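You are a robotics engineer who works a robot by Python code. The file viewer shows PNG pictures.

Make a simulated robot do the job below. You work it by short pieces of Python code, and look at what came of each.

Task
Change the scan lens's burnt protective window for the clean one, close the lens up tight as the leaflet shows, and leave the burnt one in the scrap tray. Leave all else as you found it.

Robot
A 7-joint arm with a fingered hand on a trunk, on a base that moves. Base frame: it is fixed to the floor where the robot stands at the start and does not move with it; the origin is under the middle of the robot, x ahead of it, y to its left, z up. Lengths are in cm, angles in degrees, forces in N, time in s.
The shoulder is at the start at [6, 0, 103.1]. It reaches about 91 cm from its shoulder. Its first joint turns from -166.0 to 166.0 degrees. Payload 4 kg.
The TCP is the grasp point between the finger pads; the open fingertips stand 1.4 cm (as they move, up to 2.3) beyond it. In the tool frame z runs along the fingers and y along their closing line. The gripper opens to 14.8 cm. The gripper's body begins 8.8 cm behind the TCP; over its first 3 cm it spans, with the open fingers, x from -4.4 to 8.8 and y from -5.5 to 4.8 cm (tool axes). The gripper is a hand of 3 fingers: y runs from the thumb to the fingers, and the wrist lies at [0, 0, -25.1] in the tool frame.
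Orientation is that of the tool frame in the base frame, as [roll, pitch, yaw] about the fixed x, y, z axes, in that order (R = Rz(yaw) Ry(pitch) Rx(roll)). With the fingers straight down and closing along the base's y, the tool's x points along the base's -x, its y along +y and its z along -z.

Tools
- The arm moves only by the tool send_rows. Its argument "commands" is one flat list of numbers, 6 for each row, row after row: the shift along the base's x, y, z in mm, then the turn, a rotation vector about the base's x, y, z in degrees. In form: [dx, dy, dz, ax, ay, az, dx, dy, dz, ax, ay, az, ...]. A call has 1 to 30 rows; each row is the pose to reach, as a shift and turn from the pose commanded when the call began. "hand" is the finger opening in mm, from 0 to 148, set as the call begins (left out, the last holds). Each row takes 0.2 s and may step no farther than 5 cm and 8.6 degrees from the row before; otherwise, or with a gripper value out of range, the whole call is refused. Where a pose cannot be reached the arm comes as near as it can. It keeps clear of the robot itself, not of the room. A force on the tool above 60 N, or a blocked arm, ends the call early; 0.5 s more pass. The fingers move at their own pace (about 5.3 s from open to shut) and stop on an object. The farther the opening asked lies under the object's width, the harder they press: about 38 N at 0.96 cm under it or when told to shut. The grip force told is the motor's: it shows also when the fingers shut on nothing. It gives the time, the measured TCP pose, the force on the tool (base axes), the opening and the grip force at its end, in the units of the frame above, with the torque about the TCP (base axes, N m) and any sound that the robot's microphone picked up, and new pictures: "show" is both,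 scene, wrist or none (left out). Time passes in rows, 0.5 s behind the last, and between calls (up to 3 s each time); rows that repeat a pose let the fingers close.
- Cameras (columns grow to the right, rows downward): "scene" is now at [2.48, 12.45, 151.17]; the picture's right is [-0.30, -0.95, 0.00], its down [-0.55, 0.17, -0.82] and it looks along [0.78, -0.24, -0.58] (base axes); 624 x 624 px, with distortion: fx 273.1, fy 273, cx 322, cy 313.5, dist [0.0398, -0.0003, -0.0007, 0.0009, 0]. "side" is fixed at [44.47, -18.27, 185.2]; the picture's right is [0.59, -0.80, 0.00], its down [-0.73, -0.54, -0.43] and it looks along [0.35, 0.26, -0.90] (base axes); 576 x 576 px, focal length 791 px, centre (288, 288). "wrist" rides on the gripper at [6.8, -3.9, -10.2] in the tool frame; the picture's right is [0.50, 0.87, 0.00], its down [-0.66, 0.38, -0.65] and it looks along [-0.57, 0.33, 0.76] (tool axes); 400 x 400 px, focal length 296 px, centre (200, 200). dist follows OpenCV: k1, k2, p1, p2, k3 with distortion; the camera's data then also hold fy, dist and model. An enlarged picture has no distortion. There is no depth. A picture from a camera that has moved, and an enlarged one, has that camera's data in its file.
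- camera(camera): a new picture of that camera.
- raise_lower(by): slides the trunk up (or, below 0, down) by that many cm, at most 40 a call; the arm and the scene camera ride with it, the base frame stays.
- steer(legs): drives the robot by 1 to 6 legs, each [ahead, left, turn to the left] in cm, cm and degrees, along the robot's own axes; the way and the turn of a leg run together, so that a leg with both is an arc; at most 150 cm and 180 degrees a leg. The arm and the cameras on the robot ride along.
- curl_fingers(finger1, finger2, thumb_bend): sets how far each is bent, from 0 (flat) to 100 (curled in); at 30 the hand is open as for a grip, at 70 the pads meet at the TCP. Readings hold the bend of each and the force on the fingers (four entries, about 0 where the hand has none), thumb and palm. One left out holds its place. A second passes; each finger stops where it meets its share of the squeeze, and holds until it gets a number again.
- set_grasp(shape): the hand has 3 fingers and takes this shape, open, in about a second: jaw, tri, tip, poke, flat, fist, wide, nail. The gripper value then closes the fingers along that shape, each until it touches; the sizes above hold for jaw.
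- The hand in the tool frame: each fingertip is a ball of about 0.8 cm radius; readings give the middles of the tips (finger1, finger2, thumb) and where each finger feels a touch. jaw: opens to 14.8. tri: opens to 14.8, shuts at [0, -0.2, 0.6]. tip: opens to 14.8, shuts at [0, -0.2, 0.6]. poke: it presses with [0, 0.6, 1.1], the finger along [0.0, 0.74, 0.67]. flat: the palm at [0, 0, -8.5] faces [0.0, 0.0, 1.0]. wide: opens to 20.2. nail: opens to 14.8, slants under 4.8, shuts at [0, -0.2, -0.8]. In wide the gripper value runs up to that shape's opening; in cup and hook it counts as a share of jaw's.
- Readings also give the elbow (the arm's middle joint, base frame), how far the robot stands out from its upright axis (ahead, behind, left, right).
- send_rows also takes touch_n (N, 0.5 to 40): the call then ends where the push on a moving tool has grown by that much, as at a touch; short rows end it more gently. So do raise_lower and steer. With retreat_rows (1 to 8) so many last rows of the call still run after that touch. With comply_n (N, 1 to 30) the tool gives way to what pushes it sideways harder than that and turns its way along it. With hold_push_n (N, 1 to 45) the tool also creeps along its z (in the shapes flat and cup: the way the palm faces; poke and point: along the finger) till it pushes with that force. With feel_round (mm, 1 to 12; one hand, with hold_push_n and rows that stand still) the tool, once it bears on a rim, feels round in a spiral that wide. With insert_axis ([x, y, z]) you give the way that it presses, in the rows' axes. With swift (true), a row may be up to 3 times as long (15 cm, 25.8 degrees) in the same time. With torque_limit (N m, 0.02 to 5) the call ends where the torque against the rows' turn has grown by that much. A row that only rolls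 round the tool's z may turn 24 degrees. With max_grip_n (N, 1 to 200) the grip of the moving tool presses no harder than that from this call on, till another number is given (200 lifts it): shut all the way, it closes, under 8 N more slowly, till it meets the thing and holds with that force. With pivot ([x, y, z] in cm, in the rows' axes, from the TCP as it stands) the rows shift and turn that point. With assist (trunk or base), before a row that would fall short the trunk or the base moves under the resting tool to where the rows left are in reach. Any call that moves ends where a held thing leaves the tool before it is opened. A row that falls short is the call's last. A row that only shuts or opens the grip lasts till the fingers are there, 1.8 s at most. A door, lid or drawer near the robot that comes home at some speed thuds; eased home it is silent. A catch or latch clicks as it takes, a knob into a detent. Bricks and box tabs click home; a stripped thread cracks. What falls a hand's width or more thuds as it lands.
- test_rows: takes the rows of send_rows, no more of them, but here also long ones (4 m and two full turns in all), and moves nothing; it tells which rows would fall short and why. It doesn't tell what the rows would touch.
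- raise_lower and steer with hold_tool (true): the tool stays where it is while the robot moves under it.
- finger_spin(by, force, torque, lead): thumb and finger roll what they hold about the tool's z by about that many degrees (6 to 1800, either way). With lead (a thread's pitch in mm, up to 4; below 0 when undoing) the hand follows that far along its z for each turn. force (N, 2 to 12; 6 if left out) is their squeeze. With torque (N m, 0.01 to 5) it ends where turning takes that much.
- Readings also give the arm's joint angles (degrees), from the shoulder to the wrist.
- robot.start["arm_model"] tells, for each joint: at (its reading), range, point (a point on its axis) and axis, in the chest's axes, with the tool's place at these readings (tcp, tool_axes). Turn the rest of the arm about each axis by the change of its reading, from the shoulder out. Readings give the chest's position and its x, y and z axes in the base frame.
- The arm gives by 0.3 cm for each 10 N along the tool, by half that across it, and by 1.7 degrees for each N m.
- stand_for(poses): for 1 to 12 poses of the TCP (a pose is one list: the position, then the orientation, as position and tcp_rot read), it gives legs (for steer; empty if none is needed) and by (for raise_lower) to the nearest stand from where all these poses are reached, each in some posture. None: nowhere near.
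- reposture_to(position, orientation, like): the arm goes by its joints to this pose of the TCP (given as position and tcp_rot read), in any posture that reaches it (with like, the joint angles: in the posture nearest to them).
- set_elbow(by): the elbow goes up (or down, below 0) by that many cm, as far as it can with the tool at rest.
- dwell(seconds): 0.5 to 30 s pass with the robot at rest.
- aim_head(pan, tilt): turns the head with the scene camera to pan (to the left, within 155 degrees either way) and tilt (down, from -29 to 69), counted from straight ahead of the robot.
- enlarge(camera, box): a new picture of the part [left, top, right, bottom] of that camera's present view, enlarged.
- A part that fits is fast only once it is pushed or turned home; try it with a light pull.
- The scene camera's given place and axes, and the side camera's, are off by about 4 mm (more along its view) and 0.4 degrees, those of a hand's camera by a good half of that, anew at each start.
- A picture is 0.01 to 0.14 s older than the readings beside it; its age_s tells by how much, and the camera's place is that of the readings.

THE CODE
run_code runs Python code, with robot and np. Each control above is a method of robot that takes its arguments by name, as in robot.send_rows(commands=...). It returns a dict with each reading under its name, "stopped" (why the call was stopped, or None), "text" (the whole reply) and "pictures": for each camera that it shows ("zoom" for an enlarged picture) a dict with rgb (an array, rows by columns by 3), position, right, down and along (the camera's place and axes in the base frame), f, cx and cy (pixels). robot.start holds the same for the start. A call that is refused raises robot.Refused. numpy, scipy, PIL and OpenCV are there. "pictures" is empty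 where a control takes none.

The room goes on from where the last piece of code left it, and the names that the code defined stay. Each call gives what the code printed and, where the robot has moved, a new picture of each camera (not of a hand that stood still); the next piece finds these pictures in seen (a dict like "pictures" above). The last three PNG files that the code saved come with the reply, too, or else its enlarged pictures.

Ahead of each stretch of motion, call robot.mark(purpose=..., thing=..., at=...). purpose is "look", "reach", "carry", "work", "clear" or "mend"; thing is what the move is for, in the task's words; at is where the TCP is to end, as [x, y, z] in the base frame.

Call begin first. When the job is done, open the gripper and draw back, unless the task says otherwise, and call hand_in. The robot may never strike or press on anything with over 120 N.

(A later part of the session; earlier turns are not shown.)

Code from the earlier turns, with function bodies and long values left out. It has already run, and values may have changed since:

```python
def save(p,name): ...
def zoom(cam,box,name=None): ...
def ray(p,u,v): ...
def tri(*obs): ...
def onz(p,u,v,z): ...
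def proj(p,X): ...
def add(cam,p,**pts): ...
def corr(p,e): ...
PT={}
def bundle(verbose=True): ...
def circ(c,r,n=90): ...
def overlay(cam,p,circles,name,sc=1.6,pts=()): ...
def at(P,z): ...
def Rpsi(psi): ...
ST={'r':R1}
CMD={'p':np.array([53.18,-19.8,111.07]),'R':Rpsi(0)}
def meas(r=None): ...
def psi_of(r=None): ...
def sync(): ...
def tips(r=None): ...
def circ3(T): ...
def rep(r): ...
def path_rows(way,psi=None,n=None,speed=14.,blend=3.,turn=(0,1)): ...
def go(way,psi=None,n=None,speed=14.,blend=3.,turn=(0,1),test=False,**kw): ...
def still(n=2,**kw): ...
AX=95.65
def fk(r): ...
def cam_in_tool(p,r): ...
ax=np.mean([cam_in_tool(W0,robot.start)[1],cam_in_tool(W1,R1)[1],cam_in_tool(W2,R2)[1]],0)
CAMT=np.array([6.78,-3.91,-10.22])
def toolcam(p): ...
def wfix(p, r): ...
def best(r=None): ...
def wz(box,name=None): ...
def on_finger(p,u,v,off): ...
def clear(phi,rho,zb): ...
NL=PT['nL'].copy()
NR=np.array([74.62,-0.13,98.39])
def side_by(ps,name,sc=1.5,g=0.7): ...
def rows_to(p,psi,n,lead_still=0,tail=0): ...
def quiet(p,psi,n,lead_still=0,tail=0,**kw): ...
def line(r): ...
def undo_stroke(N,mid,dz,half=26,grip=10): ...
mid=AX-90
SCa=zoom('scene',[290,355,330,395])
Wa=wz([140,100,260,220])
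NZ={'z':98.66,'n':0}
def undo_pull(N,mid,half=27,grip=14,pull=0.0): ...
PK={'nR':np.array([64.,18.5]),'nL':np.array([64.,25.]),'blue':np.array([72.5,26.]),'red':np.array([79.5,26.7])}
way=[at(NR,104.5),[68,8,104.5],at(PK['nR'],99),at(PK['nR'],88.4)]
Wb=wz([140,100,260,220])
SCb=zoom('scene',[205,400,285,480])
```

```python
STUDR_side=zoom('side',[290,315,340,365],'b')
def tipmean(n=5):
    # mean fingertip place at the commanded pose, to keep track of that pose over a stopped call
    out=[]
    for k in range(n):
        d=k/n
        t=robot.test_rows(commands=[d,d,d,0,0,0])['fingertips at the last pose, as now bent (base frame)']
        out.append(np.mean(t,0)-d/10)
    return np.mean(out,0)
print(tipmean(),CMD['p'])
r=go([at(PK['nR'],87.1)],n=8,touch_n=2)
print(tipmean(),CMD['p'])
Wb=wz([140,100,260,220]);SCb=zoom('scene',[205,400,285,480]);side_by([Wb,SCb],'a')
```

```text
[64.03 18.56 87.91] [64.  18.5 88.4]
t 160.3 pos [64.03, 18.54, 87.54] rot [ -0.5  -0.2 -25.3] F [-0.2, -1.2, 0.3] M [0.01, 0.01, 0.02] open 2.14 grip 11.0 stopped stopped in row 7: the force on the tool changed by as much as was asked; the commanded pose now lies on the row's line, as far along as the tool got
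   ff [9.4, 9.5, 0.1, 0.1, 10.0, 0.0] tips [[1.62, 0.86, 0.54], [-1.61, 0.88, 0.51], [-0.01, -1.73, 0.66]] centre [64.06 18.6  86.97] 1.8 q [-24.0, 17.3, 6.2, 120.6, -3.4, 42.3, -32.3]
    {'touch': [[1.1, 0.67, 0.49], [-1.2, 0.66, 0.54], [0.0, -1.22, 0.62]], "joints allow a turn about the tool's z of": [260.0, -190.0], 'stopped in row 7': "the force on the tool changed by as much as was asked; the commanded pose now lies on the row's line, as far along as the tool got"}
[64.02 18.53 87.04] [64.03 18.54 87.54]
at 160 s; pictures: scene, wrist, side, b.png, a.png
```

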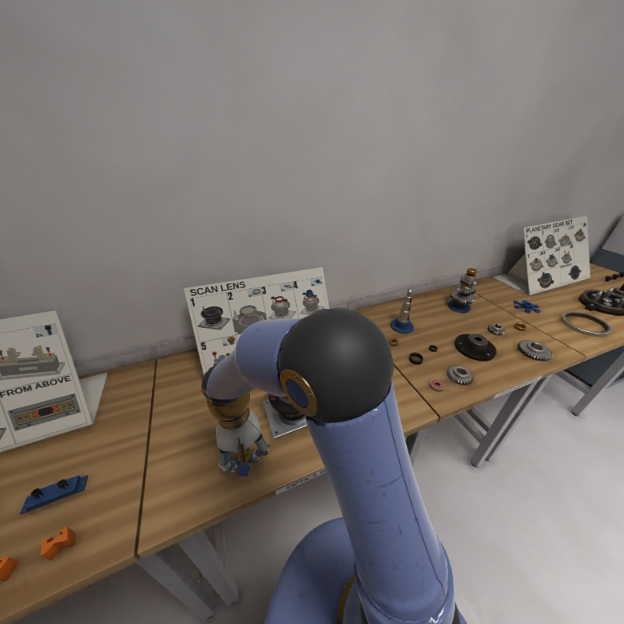

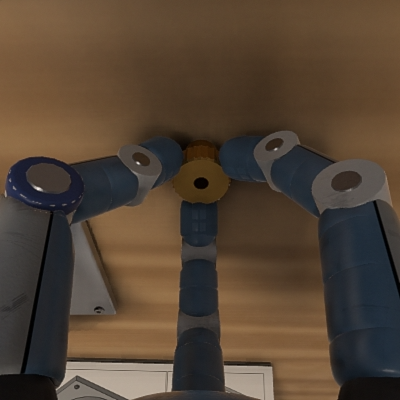

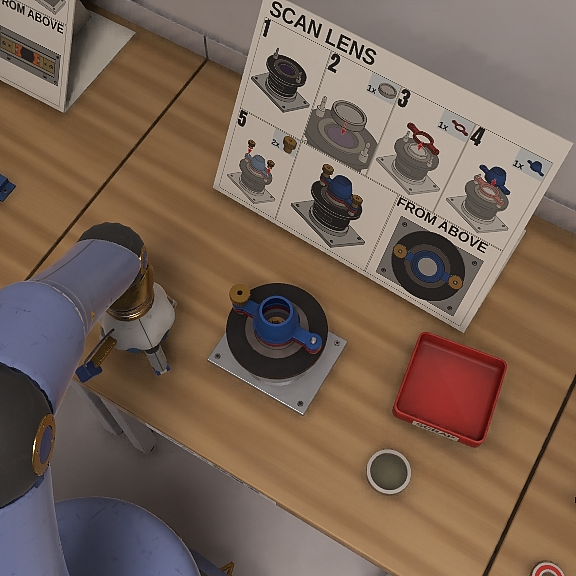

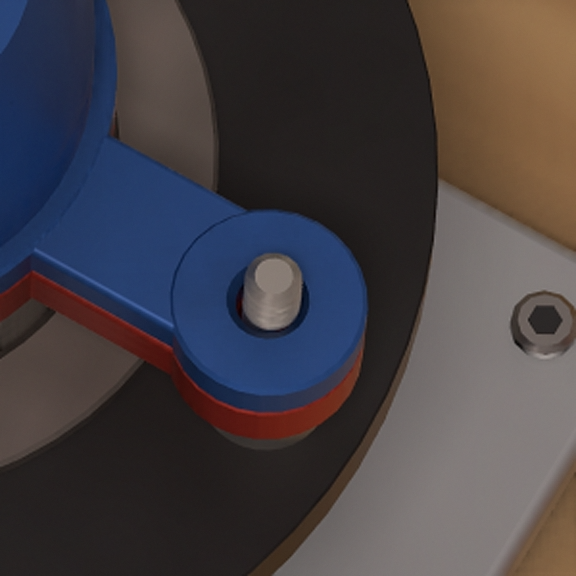

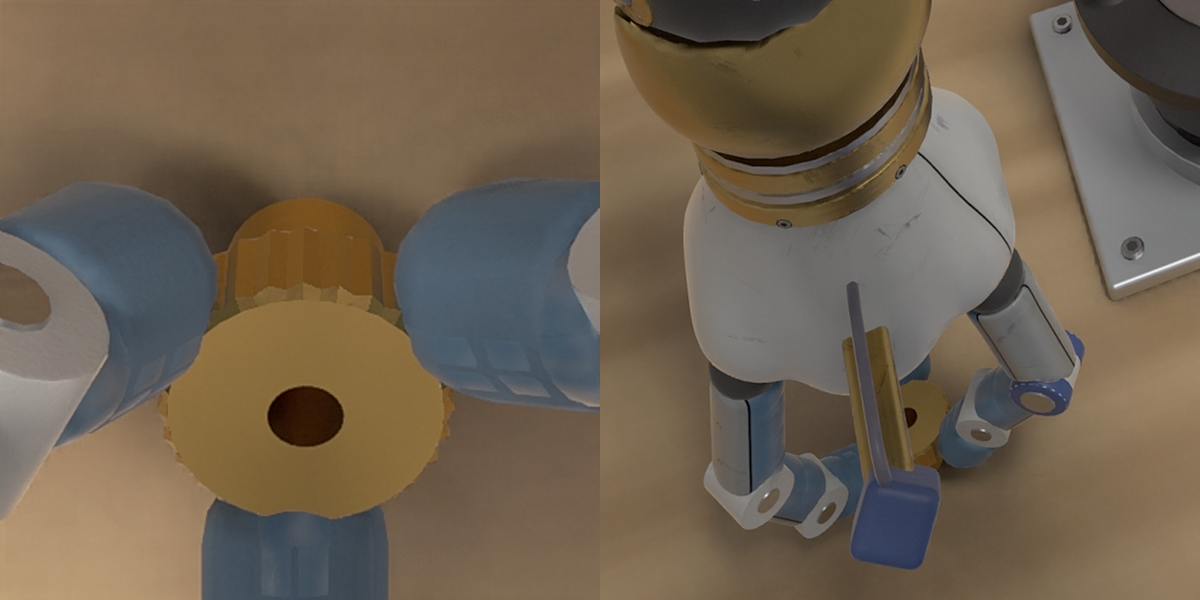

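```python
CMD['p']=np.array([64,18.5,87.53])
midL=AX-150
robot.mark(purpose='clear',thing='right knurled nut',at=list(at(PK['nR'],92)))
r=robot.send_rows(commands=[0]*6,hand=36);ST['r']=r;print(line(r),tipmean())
robot.mark(purpose='reach',thing='left knurled nut of the scan lens',at=list(at(NL,98.5)))
way=[at(PK['nR'],104),at(NL,104),at(NL,100.6)]
go(way,psi=midL-25,blend=4,turn=(0.2,0.95))
print(tipmean(),CMD['p'])
def wc(p):
    # wrist picture placed by the commanded pose
    q=dict(p);R=CMD['R'].as_matrix();q['position']=CMD['p']+R@CAMT;q['right'],q['down'],q['along']=(R@ax.T).T;return q
W6=wz([120,80,280,240])
overlay('wrist',wc(W6),[(NL,1.25),(NL,0.33)],'a',2.5,pts=[PT[k] for k in PT if k[0]=='s'])
```

```text
t 161.4 p [64.03, 18.54, 87.51] psi -25.2 F [-0.3, 0.1, 0.5] Mz 0.02 op 3.59 g 0.1 ff 0.1,0.1,0.0  {'mean force': [-0.1, -0.02, 0.82]} [64.05 18.52 87.01]
t 165.2 pos [73.65, 10.3, 100.54] rot [ -0.1   0.1 -79.6] F [-0.5, 0.2, 0.1] M [-0.02, 0.02, 0.0] open 3.61 grip 0.0 stopped None
   ff [0.0, 0.0, 0.1, 0.0, 0.0, 0.0] tips [[2.18, 1.31, 0.61], [-2.2, 1.27, 0.5], [0.0, -2.53, 0.58]] centre [73.66 10.3  99.98] 2.54 q [-16.3, 15.7, -3.4, 96.6, 1.0, 67.8, 2.1]
    {"joints allow a turn about the tool's z of": [180.0, -180.0]}
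[ 73.62  10.2  100.07] [ 73.61  10.2  100.6 ]
at 165 s; pictures: scene, wrist, side, a.png
```

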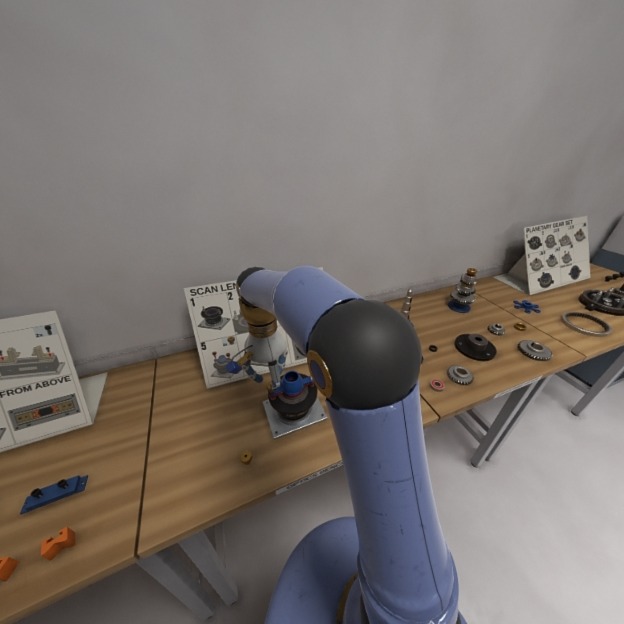

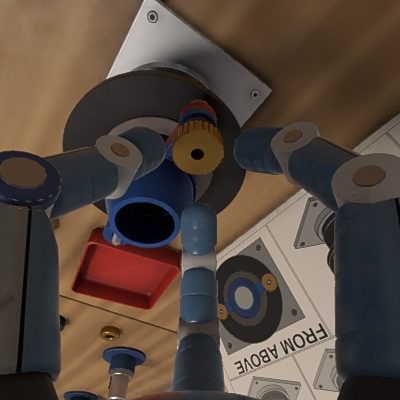

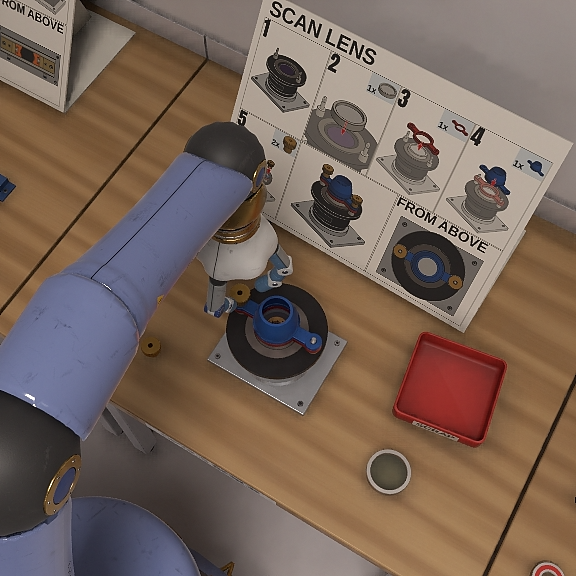

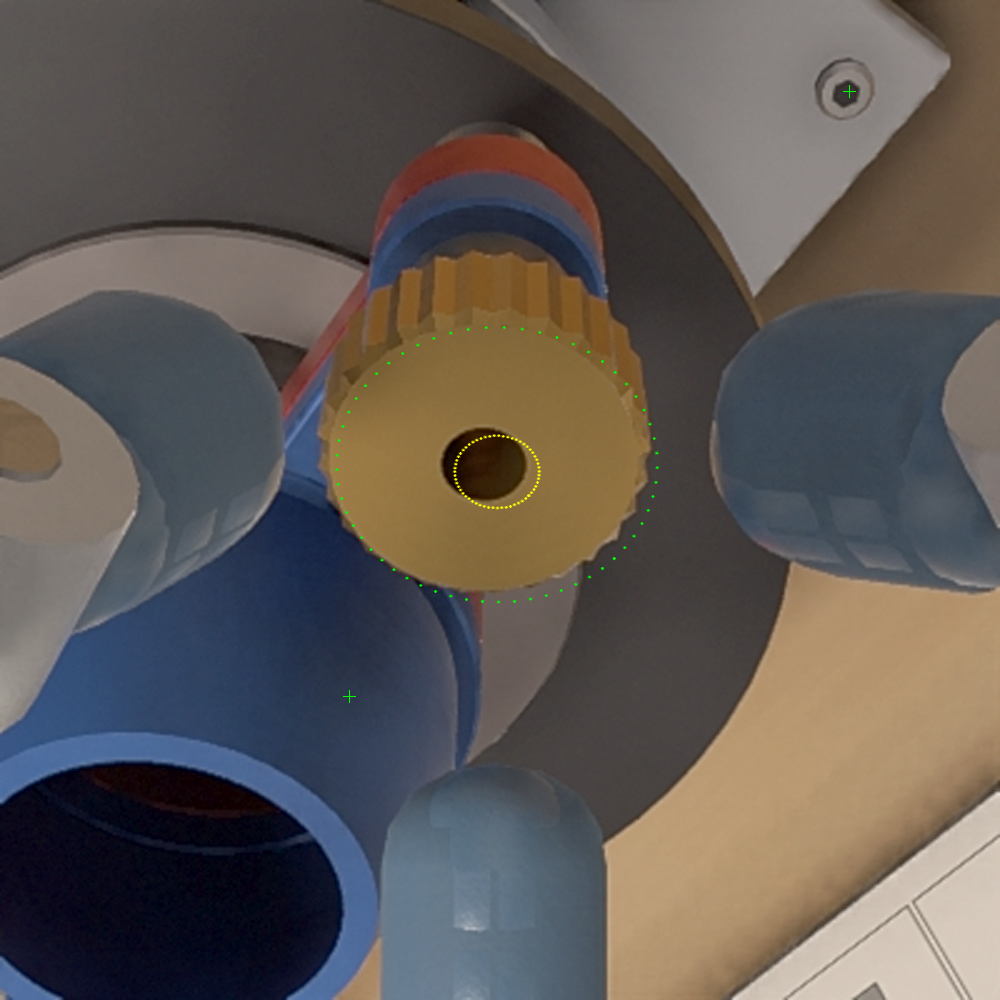

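```python
NL=np.array([73.56,10.19,98.39])
go([at(NL,98.46)],n=4)
robot.mark(purpose='work',thing='left knurled nut of the scan lens (unscrew)',at=list(at(NL,99.0)))
r=robot.send_rows(commands=[0]*6,hand=10,max_grip_n=22);ST['r']=r;print(line(r))
Wd=wz([160,115,240,195])
r=quiet(at(NL,98.46),midL-19,2,torque_limit=0.9);print(line(r))
We=wz([160,115,240,195])
if not r['stopped']:
    r=quiet(at(NL,98.475),midL+26,4,torque_limit=0.9);print(line(r))
Wf=wz([160,115,240,195]);side_by([Wd,We,Wf],'a',1.2)
```

```text
t 166.3 pos [73.4, 10.27, 98.47] rot [ -0.    0.  -79.5] F [0.9, 0.2, 0.3] M [0.01, 0.03, 0.0] open 3.61 grip 0.1 stopped None
   ff [0.0, 0.0, 0.1, 0.0, 0.0, 0.1] tips [[2.18, 1.31, 0.61], [-2.2, 1.27, 0.5], [0.0, -2.53, 0.58]] centre [73.41 10.27 97.91] 2.54 q [-16.3, 16.3, -3.3, 99.6, 1.0, 64.1, 2.1]
    {"joints allow a turn about the tool's z of": [180.0, -180.0]}
t 167.8 p [73.43, 10.17, 98.38] psi -79.5 F [-1.1, -0.4, 0.1] Mz 0.02 op 2.15 g 16.0 ff 16.6,17.3,17.7  {'mean force': [-0.04, -0.75, 0.5]}
t 168.7 p [73.47, 10.31, 98.31] psi -73.4 F [-3.3, 0.9, -0.6] Mz -0.04 op 2.11 g 21.8 ff 17.2,18.1,20.3  
t 169.9 p [73.49, 10.09, 98.39] psi -28.6 F [-2.3, -1.4, -2.6] Mz -0.01 op 2.13 g 22.5 ff 18.9,18.3,19.8
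at 170 s; pictures: scene, wrist, side, a.png
```

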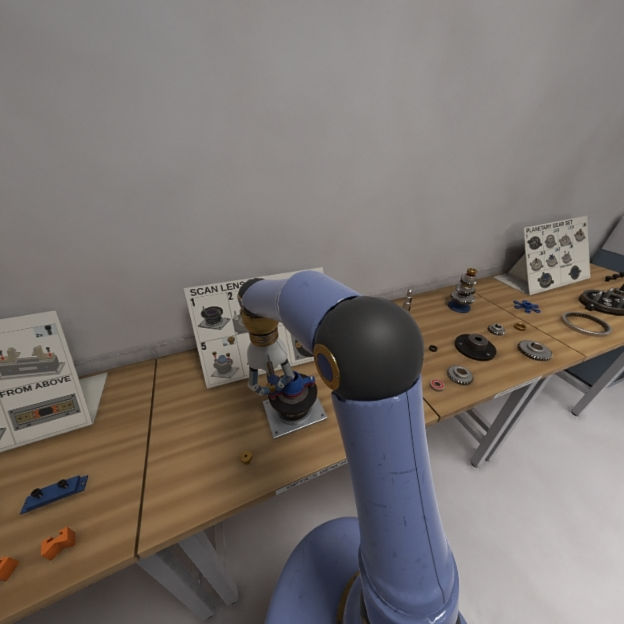

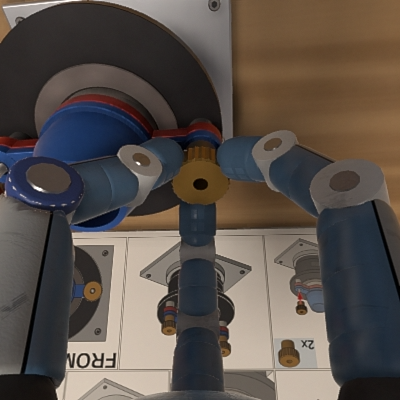

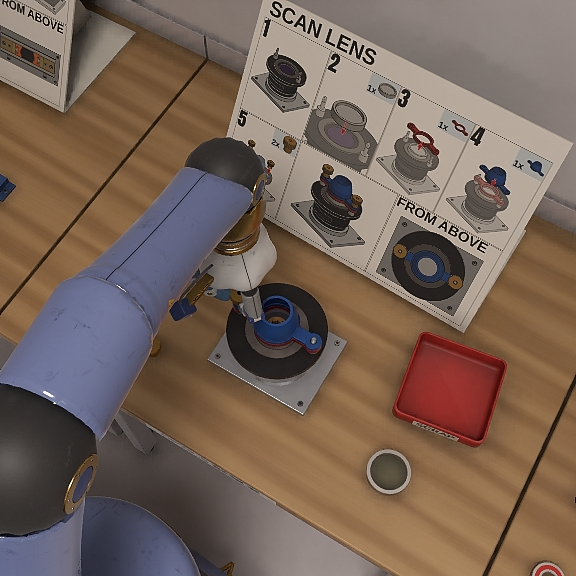

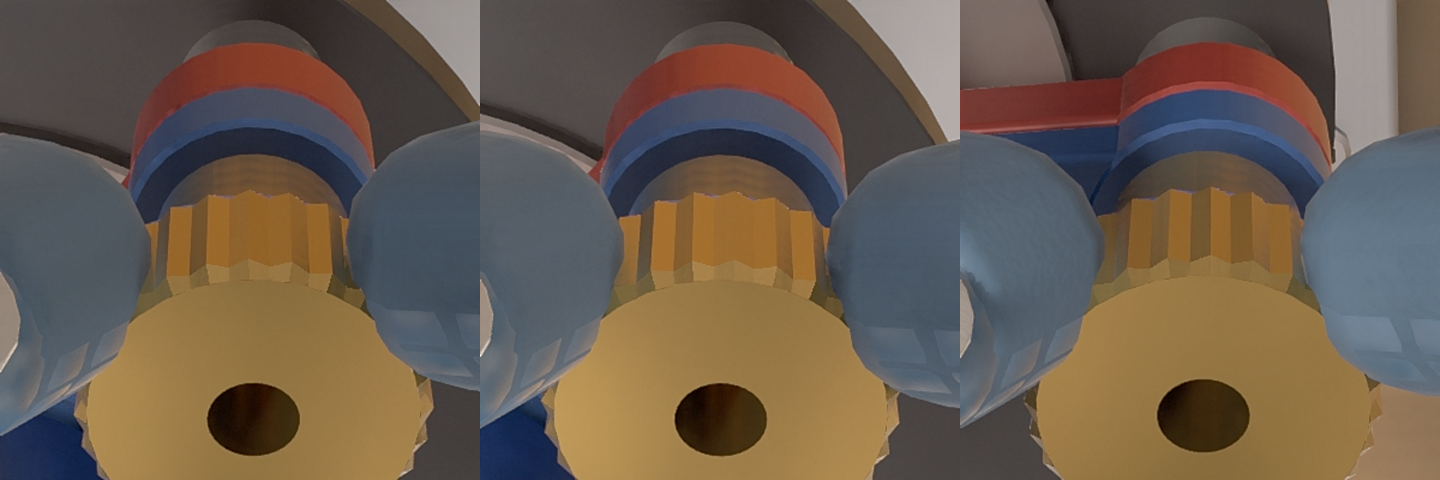

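```python
NZ={'z':98.54,'n':0}
NL=np.array([73.55,10.19,98.39])
Wa=wz([140,100,260,220]);SCa=zoom('scene',[250,362,290,402])
for i in range(13):
    r=undo_pull(NL,midL,half=27)
    if r['stopped'] or not 1.9<r['opening']<2.7 or np.linalg.norm(r['contact_force'])>9: break
Wb=wz([140,100,260,220]);side_by([Wa,Wb],'a');SCb=zoom('scene',[250,362,290,402]);side_by([SCa,SCb],'b')
```

```text
1 98.55 t 174.0 p [73.49, 10.23, 98.52] psi -27.2 F [-0.5, 1.6, -0.6] Mz -0.01 op 2.19 g 9.8 ff 10.9,10.1,9.6  
2 98.57 t 178.1 p [73.48, 10.21, 98.56] psi -27.4 F [-1.2, 0.2, 0.0] Mz -0.05 op 2.31 g 14.0 ff 12.7,11.8,12.6  
3 98.58 t 182.4 p [73.5, 10.28, 98.55] psi -27.6 F [0.1, -0.5, 1.0] Mz -0.07 op 2.26 g 9.6 ff 10.9,9.6,10.5  
4 98.6 t 186.8 p [73.62, 10.35, 98.48] psi -27.3 F [-0.9, 1.9, 0.2] Mz 0.01 op 2.29 g 13.7 ff 11.6,11.7,10.8  
5 98.61 t 191.0 p [73.51, 10.16, 98.53] psi -27.1 F [-1.2, -0.3, 0.5] Mz -0.07 op 2.15 g 14.3 ff 12.0,12.9,13.1  
6 98.63 t 195.8 p [73.64, 10.21, 98.57] psi -27.5 F [1.7, 0.3, -1.6] Mz -0.01 op 2.19 g 10.2 ff 7.5,9.1,7.7  
7 98.64 t 200.5 p [73.66, 10.24, 98.67] psi -27.5 F [-0.6, 0.1, 0.7] Mz -0.04 op 2.33 g 13.9 ff 11.8,10.8,11.4  
8 98.66 t 204.6 p [73.68, 10.29, 98.5] psi -27.5 F [-0.6, -0.1, -0.3] Mz -0.01 op 2.31 g 13.7 ff 10.7,11.3,11.6  
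9 98.67 t 208.7 p [73.57, 10.16, 98.69] psi -27.5 F [0.1, -0.4, -0.6] Mz -0.04 op 2.14 g 9.4 ff 10.2,10.0,11.3  
10 98.69 t 213.0 p [73.57, 10.15, 98.6] psi -27.4 F [0.5, 0.3, -0.6] Mz 0.01 op 2.08 g 13.6 ff 12.1,11.9,13.1  
11 98.7 t 217.3 p [73.46, 10.2, 98.56] psi -27.5 F [-0.4, 0.9, -0.2] Mz -0.03 op 2.18 g 10.2 ff 9.5,9.9,10.0  
12 98.71 t 221.5 p [73.56, 10.21, 98.71] psi -27.3 F [-1.1, 1.7, 0.0] Mz -0.05 op 2.36 g 14.5 ff 12.3,12.9,10.9  
13 98.73 t 225.8 p [73.62, 10.17, 98.65] psi -27.5 F [0.0, 0.9, -0.2] Mz -0.03 op 2.2 g 13.8 ff 12.2,12.5,12.2
at 226 s; pictures: scene, wrist, side, a.png, b.png
```

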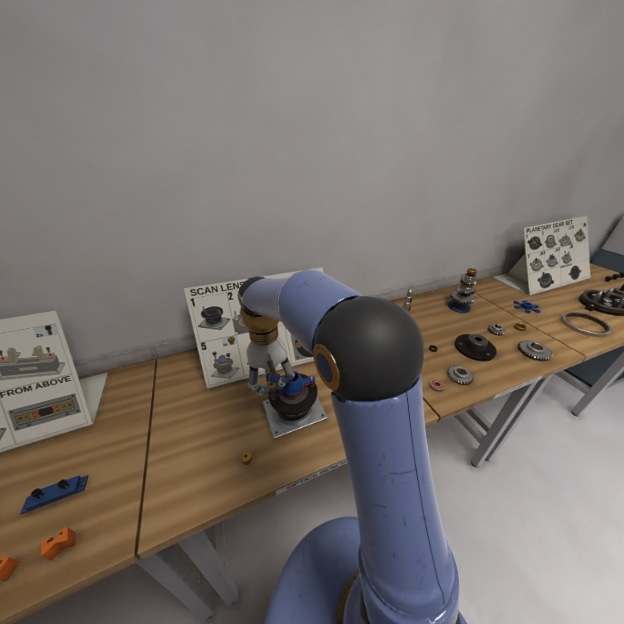

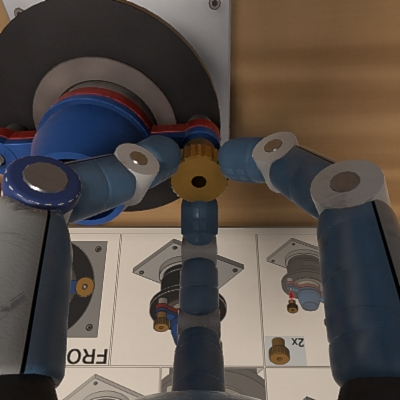

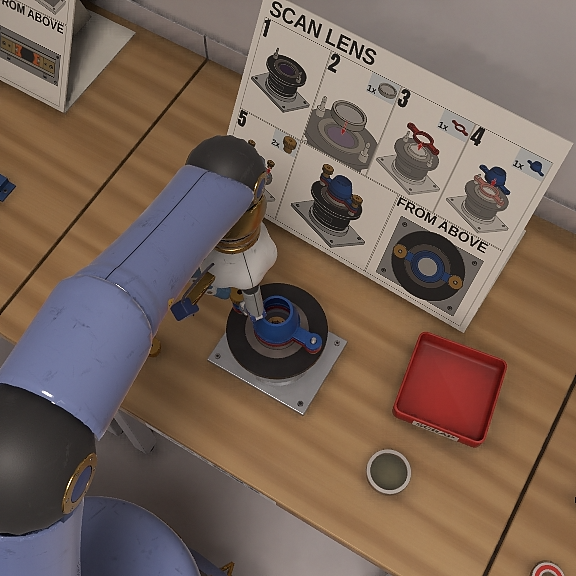

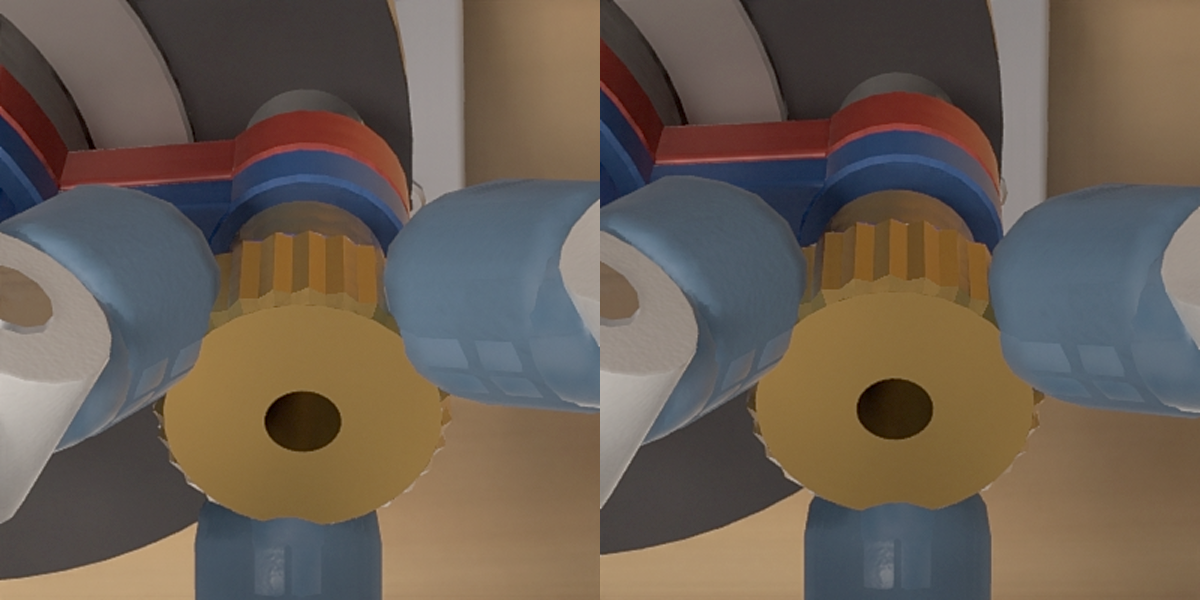

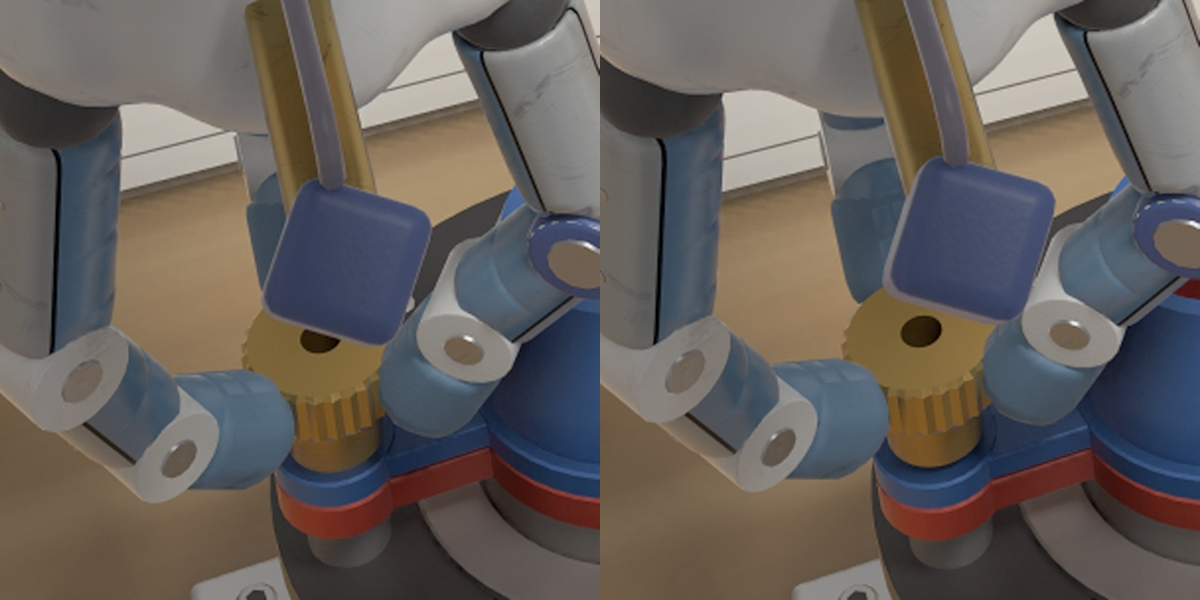

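```python
for i in range(20):
    pl=0.3 if (i>=10) else 0
    r=undo_pull(NL,midL,half=28,pull=pl)
    if r['stopped'] or (pl and r['contact_force'][2]>-2.0) or not 1.9<r['opening']<2.7: break
Wb=wz([140,100,260,220]);side_by([Wa,Wb],'a');SCb=zoom('scene',[250,362,290,402]);side_by([SCa,SCb],'b')
```

```text
14 98.74 t 230.0 p [73.51, 10.21, 98.56] psi -26.6 F [-1.0, 0.2, 0.0] Mz -0.06 op 2.33 g 14.1 ff 12.0,11.0,12.2  
15 98.76 t 234.3 p [73.51, 10.17, 98.76] psi -26.5 F [0.6, 0.4, 0.8] Mz -0.04 op 2.25 g 10.2 ff 10.4,9.3,10.1  
16 98.77 t 238.8 p [73.61, 10.18, 98.69] psi -26.3 F [0.1, 2.4, -0.4] Mz -0.01 op 2.3 g 14.1 ff 12.2,10.3,9.5  
17 98.79 t 242.9 p [73.51, 10.23, 98.69] psi -26.4 F [-2.1, 0.7, 0.6] Mz 0.01 op 2.01 g 13.7 ff 11.8,11.9,13.6  
18 98.8 t 247.1 p [73.55, 10.19, 98.89] psi -26.3 F [-0.7, 0.8, 1.1] Mz -0.02 op 2.02 g 13.8 ff 13.3,12.5,14.1  
19 98.82 t 251.6 p [73.61, 10.27, 98.91] psi -26.3 F [0.4, 0.2, 0.1] Mz -0.02 op 2.07 g 9.7 ff 10.2,8.7,9.7  
20 98.83 t 255.7 p [73.49, 10.1, 98.62] psi -26.4 F [-0.5, -0.5, 0.6] Mz -0.04 op 1.96 g 13.7 ff 13.0,12.5,12.7  
21 98.85 t 260.4 p [73.52, 10.29, 98.86] psi -26.6 F [-0.7, -0.4, -3.7] Mz -0.04 op 2.18 g 11.1 ff 7.6,6.5,7.8  
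22 98.86 t 265.2 p [73.52, 10.26, 98.84] psi -26.4 F [-2.8, 1.3, -0.7] Mz -0.05 op 2.33 g 13.8 ff 13.1,11.0,12.2  
23 98.88 t 269.4 p [73.5, 10.11, 98.94] psi -26.1 F [-0.8, 0.3, -1.0] Mz 0.0 op 2.18 g 14.3 ff 12.3,12.3,12.7  
24 98.9 t 273.7 p [73.47, 10.18, 98.98] psi -26.5 F [-0.3, -0.1, -5.1] Mz -0.02 op 2.31 g 13.9 ff 11.1,10.5,10.6  
25 98.91 t 278.3 p [73.57, 10.15, 99.1] psi -26.4 F [0.4, 0.6, -6.3] Mz -0.05 op 2.23 g 13.4 ff 12.2,11.6,10.7  
26 98.93 t 283.1 p [73.66, 10.09, 99.22] psi -26.3 F [0.4, 0.6, -1.9] Mz 0.02 op 2.17 g 9.9 ff 8.8,9.3,9.3
at 283 s; pictures: scene, wrist, side, a.png, b.png
```

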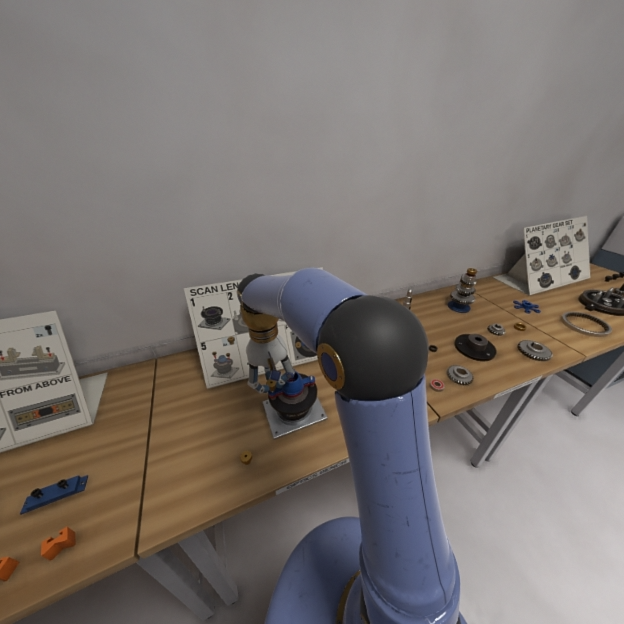

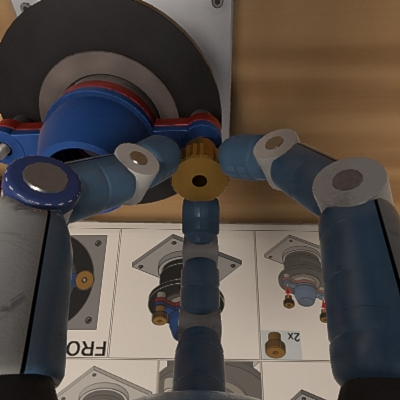

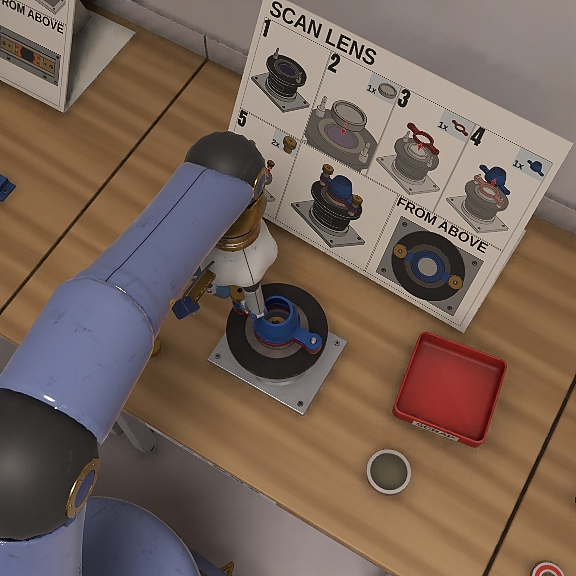

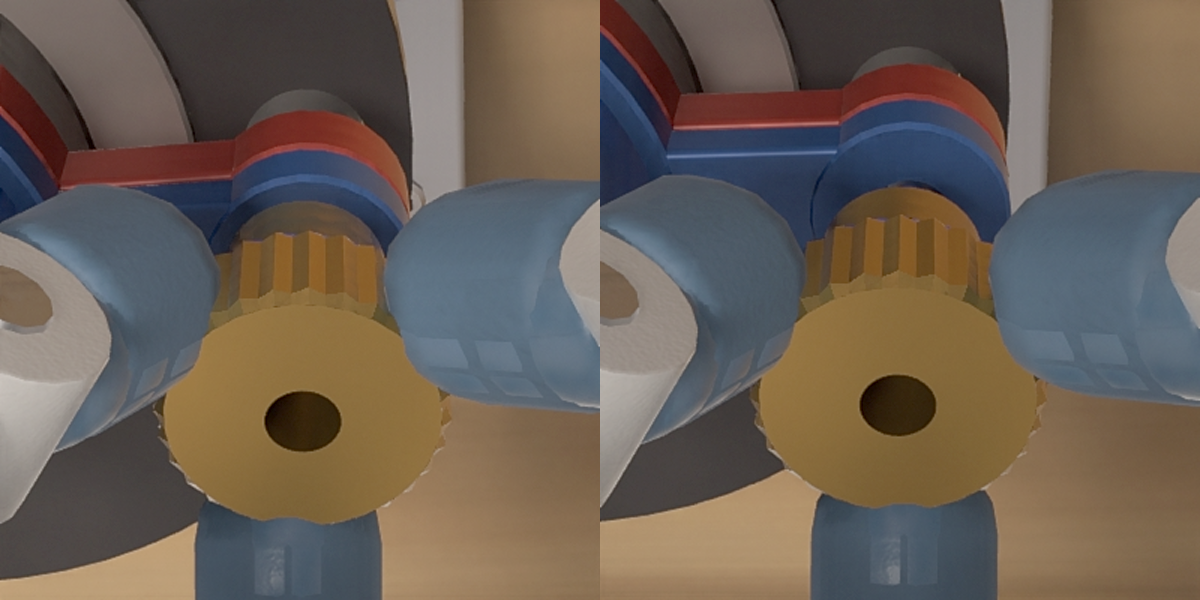

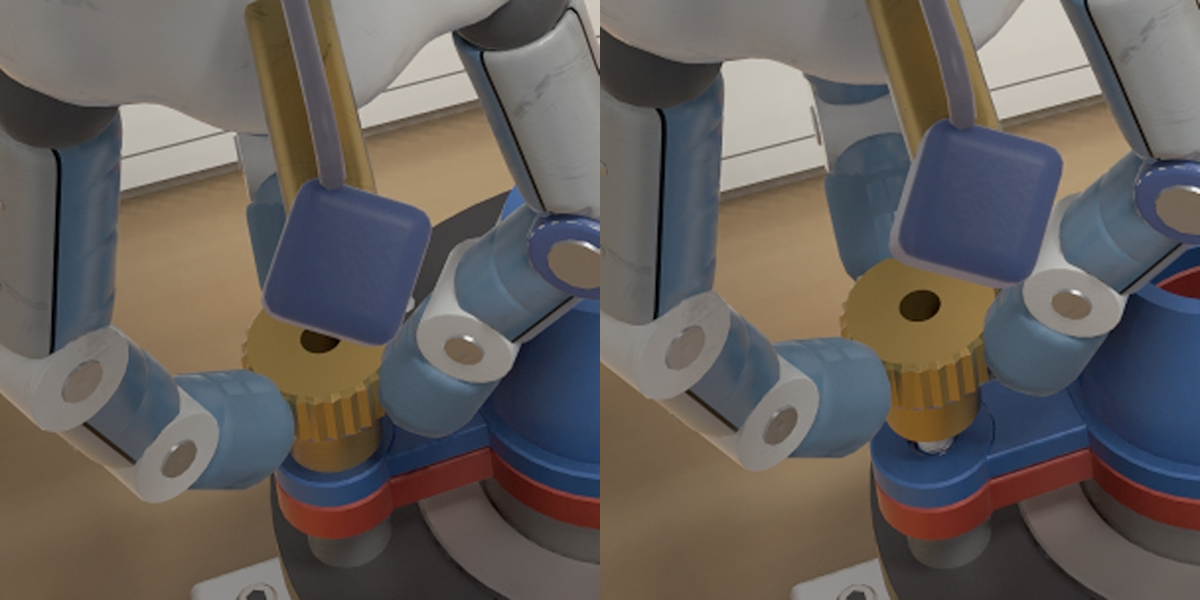

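```python
def down_touch(xy,z,n,touch=2,**kw):
    t0=tipmean();p0=CMD['p'].copy()
    r=go([at(xy,z)],n=n,touch_n=touch,**kw)
    if r['stopped']:
        t1=tipmean();CMD['p']=at(xy,p0[2]+t1[2]-t0[2]);print('   cmd',CMD['p'])
    return r
robot.mark(purpose='carry',thing='left knurled nut, to the bench',at=list(at(PK['nL'],87.6)))
way=[at(NL,103),[66,22,102],at(PK['nL'],96),at(PK['nL'],88.3)]
go(way,psi=-25,blend=3)
down_touch(PK['nL'],87.2,7)
Wb=wz([140,100,260,220]);SCb=zoom('scene',[180,410,260,490]);side_by([Wb,SCb],'a')
LENS_side1=zoom('side',[222,270,332,380],'b')
```

```text
t 286.3 pos [64.15, 25.02, 88.21] rot [ -0.2  -0.3 -25. ] F [-0.4, -0.4, -1.2] M [0.0, 0.0, 0.0] open 2.3 grip 9.5 stopped None
   ff [8.1, 9.1, 0.0, 0.0, 9.3, 0.0] tips [[1.54, 0.91, 0.46], [-1.42, 0.87, 0.58], [-0.02, -1.81, 0.51]] centre [64.06 25.   87.69] 1.76 q [-25.3, 21.9, 14.1, 112.4, -7.5, 46.6, -21.4]
    {'touch': [[1.18, 0.55, 0.45], [-1.11, 0.67, 0.54], [-0.1, -1.3, 0.49]], "joints allow a turn about the tool's z of": [250.0, -200.0]}
t 288.3 pos [64.09, 24.94, 87.58] rot [ -0.2  -0.3 -25. ] F [-0.4, -1.0, 1.6] M [0.01, -0.03, 0.03] open 2.26 grip 10.7 stopped stopped in row 7: the force on the tool changed by as much as was asked; the commanded pose now lies on the row's line, as far along as the tool got
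   ff [8.5, 9.5, 0.0, 0.0, 10.3, 0.0] tips [[1.54, 0.91, 0.46], [-1.42, 0.87, 0.58], [-0.02, -1.81, 0.51]] centre [64.   24.92 87.06] 1.76 q [-25.4, 22.5, 14.0, 113.2, -7.8, 45.2, -21.1]
    {'touch': [[1.18, 0.58, 0.54], [-1.03, 0.63, 0.64], [-0.07, -1.31, 0.52]], "joints allow a turn about the tool's z of": [250.0, -200.0], 'stopped in row 7': "the force on the tool changed by as much as was asked; the commanded pose now lies on the row's line, as far along as the tool got"}
   cmd [64.   25.   87.46]
at 288 s; pictures: scene, wrist, side, a.png, b.png
```

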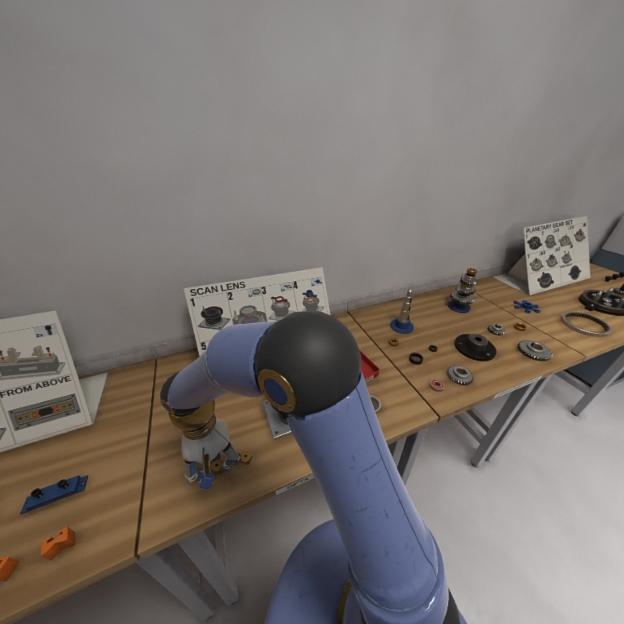

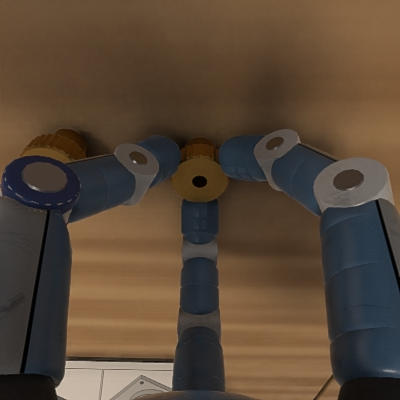

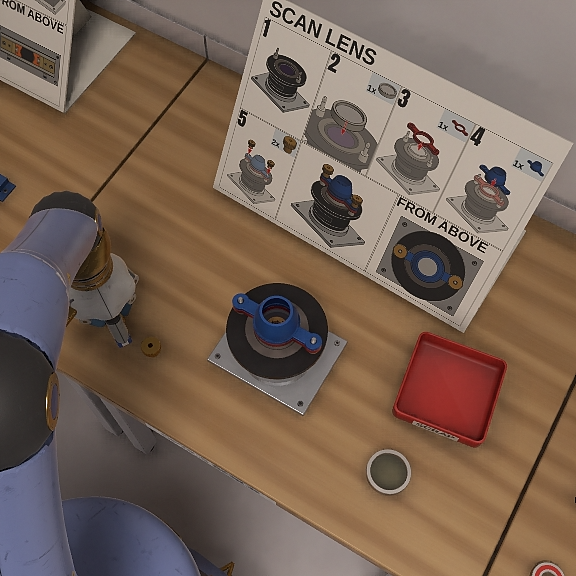

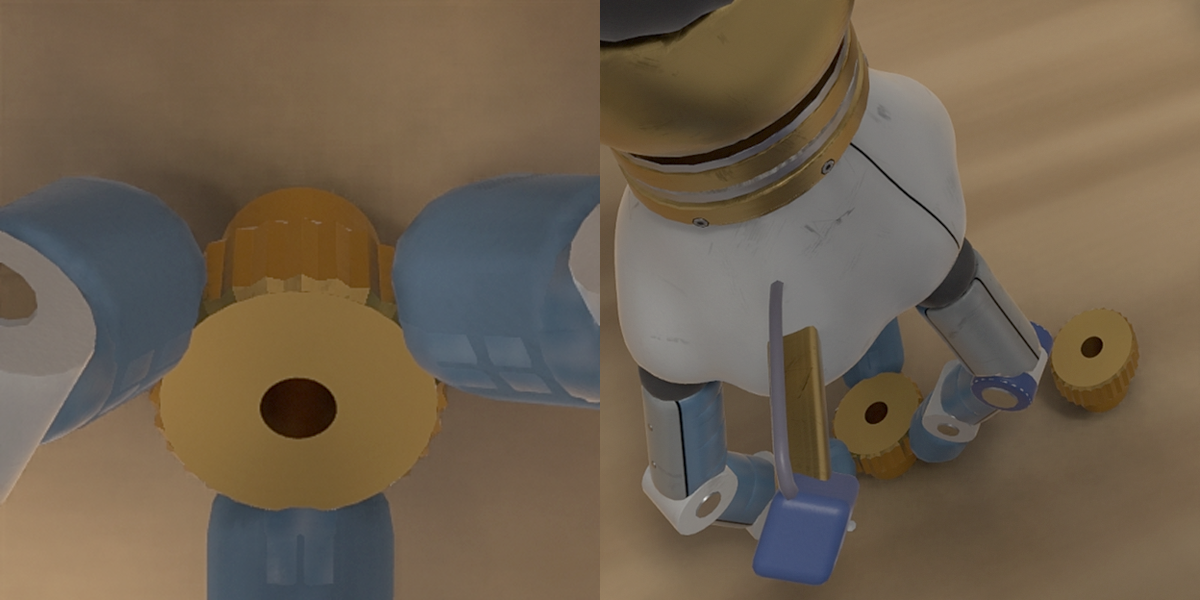

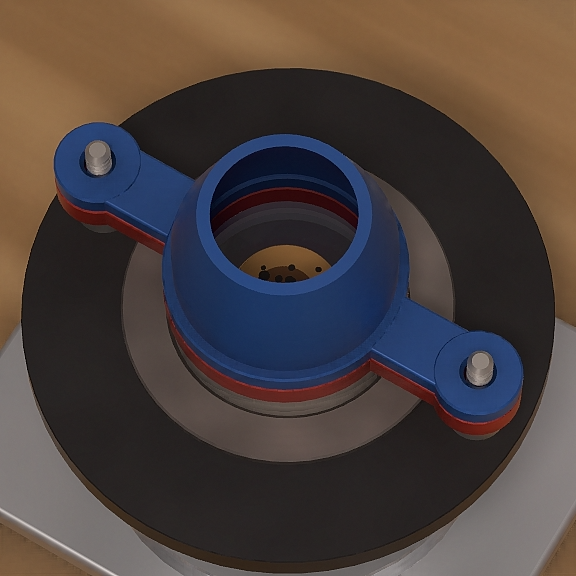

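```python
C=np.array([74.08,5.03,0]);PS=AX-120
robot.mark(purpose='clear',thing='left knurled nut',at=list(at(PK['nL'],92)))
r=robot.send_rows(commands=[0]*6+[0,0,4,0,0,0,0,0,16,0,0,0,0,0,32,0,0,0][:0],hand=36);ST['r']=r;print(line(r))
robot.mark(purpose='reach',thing='blue nozzle of the scan lens',at=list(at(C,97.3)))
way=[at(PK['nL'],104),at(C,104),at(C,99.6)]
go(way,psi=PS,blend=5,hand=66)
print(tipmean(),CMD['p'])
W7=wz([30,0,370,340])
U=np.array([np.cos(np.radians(AX)),np.sin(np.radians(AX)),0])
overlay('wrist',wc(W7),[(at(C,99.0),1.93),(at(C,95.4),2.88),(at(C,94.7),2.88)],'a',2.5,pts=[at(NL,96.7),at(NR,96.7)]+[PT[k] for k in PT if k[0]=='s'])
```

```text
t 289.6 p [64.1, 24.94, 87.56] psi -25.0 F [0.7, 0.2, -0.7] Mz 0.0 op 3.6 g 0.2 ff 0.0,0.0,0.0  {'mean force': [-0.1, 0.2, 0.32]}
t 293.5 pos [74.12, 5.2, 99.68] rot [  0.    0.1 -24.4] F [-0.4, 0.2, -0.6] M [-0.02, -0.02, 0.02] open 6.54 grip 0.1 stopped None
   ff [0.0, 0.0, 0.0, 0.0, 0.1, 0.1] tips [[3.63, 2.01, 0.66], [-3.46, 2.05, 0.64], [-0.01, -4.07, 0.58]] centre [74.06  5.24 99.05] 4.08 q [-2.8, 15.4, 4.7, 98.8, -1.3, 66.0, -57.7]
    {"joints allow a turn about the tool's z of": [240.0, -120.0]}
[74.04  5.01 99.03] [74.08  5.03 99.6 ]
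at 293 s; pictures: scene, wrist, side, a.png
```

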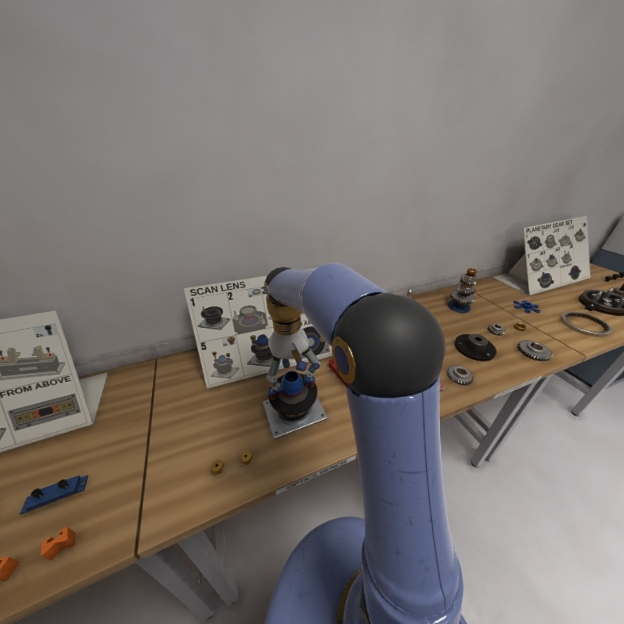

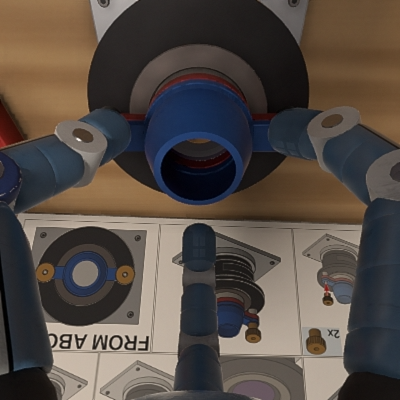

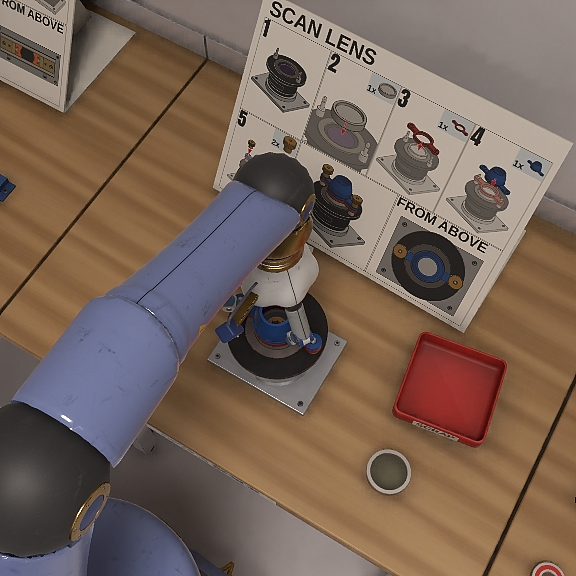

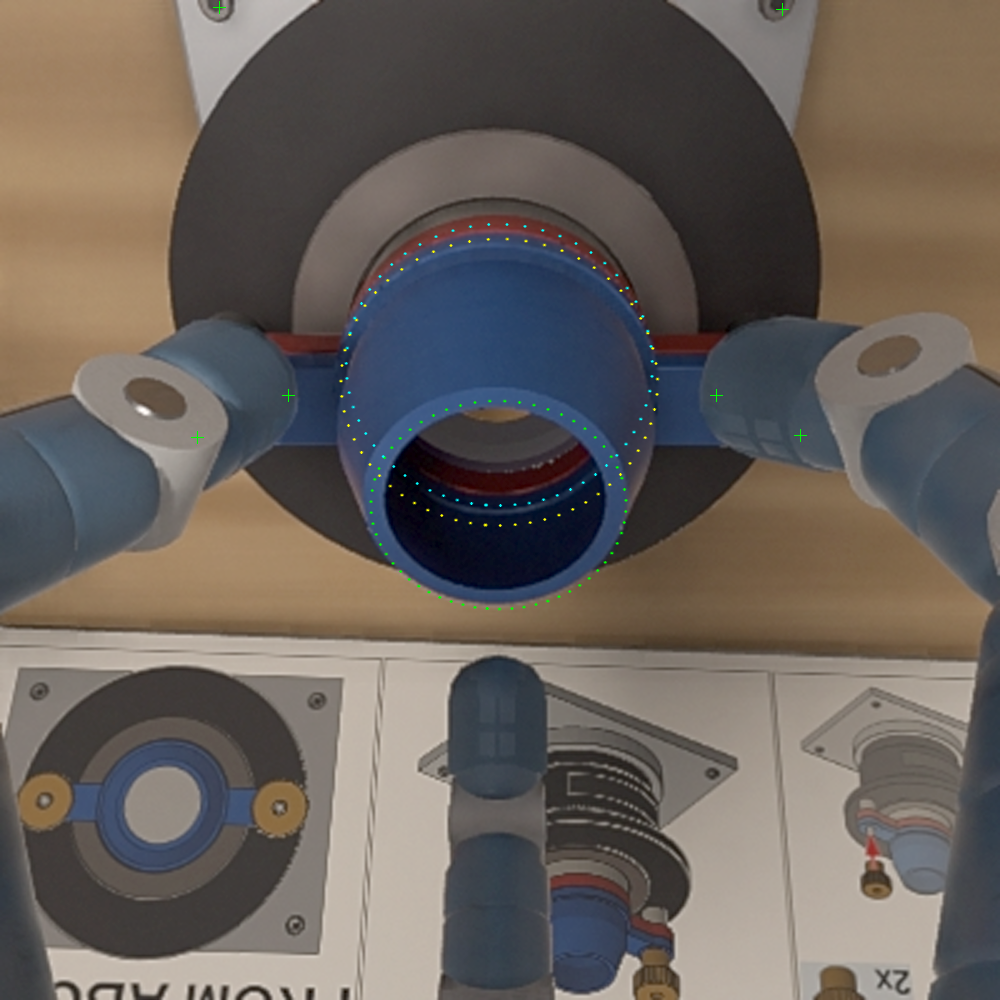

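```python
CB=np.array([73.99,5.0,0])
go([at(CB,97.3)],n=4,hand=62)
r=robot.send_rows(commands=[0]*12,hand=40,max_grip_n=12);rep(r)
REF={}
def refpics(k):
    REF[k]=dict(w=wz([30,0,370,340]),s=zoom('side',[222,270,332,380]),c=zoom('scene',[255,355,335,435]),cmd=CMD['p'].copy(),r=ST['r'])
    return REF[k]
x=refpics('blue');side_by([x['w'],x['s'],x['c']],'a',1.5)
```

```text
t 294.5 pos [73.98, 5.04, 97.32] rot [  0.    0.1 -24.4] F [-0.1, 0.0, -0.1] M [0.02, 0.0, -0.01] open 6.15 grip 0.0 stopped None
   ff [0.0, 0.0, 0.1, 0.0, 0.0, 0.0] tips [[3.35, 1.87, 0.59], [-3.42, 2.03, 0.56], [0.02, -3.84, 0.58]] centre [74.07  5.05 96.74] 3.89 q [-2.7, 16.4, 4.6, 101.7, -1.4, 62.1, -57.7]
    {"joints allow a turn about the tool's z of": [240.0, -120.0]}
t 295.7 pos [74.03, 5.04, 97.33] rot [  0.    0.1 -24.4] F [1.2, -0.6, -0.3] M [-0.02, -0.03, 0.01] open 4.77 grip 12.2 stopped None
   ff [9.8, 11.2, 0.0, 0.0, 10.4, 0.0] tips [[2.68, 1.58, 0.63], [-2.77, 1.59, 0.64], [-0.01, -2.95, 0.56]] centre [74.13  5.14 96.72] 3.09 q [-2.7, 16.3, 4.6, 101.7, -1.4, 62.1, -57.7]
    {'mean force': [0.52, -0.04, 0.1], 'touch': [[2.23, 1.34, 0.58], [-2.45, 1.32, 0.69], [0.03, -2.5, 0.59]], "joints allow a turn about the tool's z of": [240.0, -120.0]}
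at 296 s; pictures: scene, wrist, side, a.png
```

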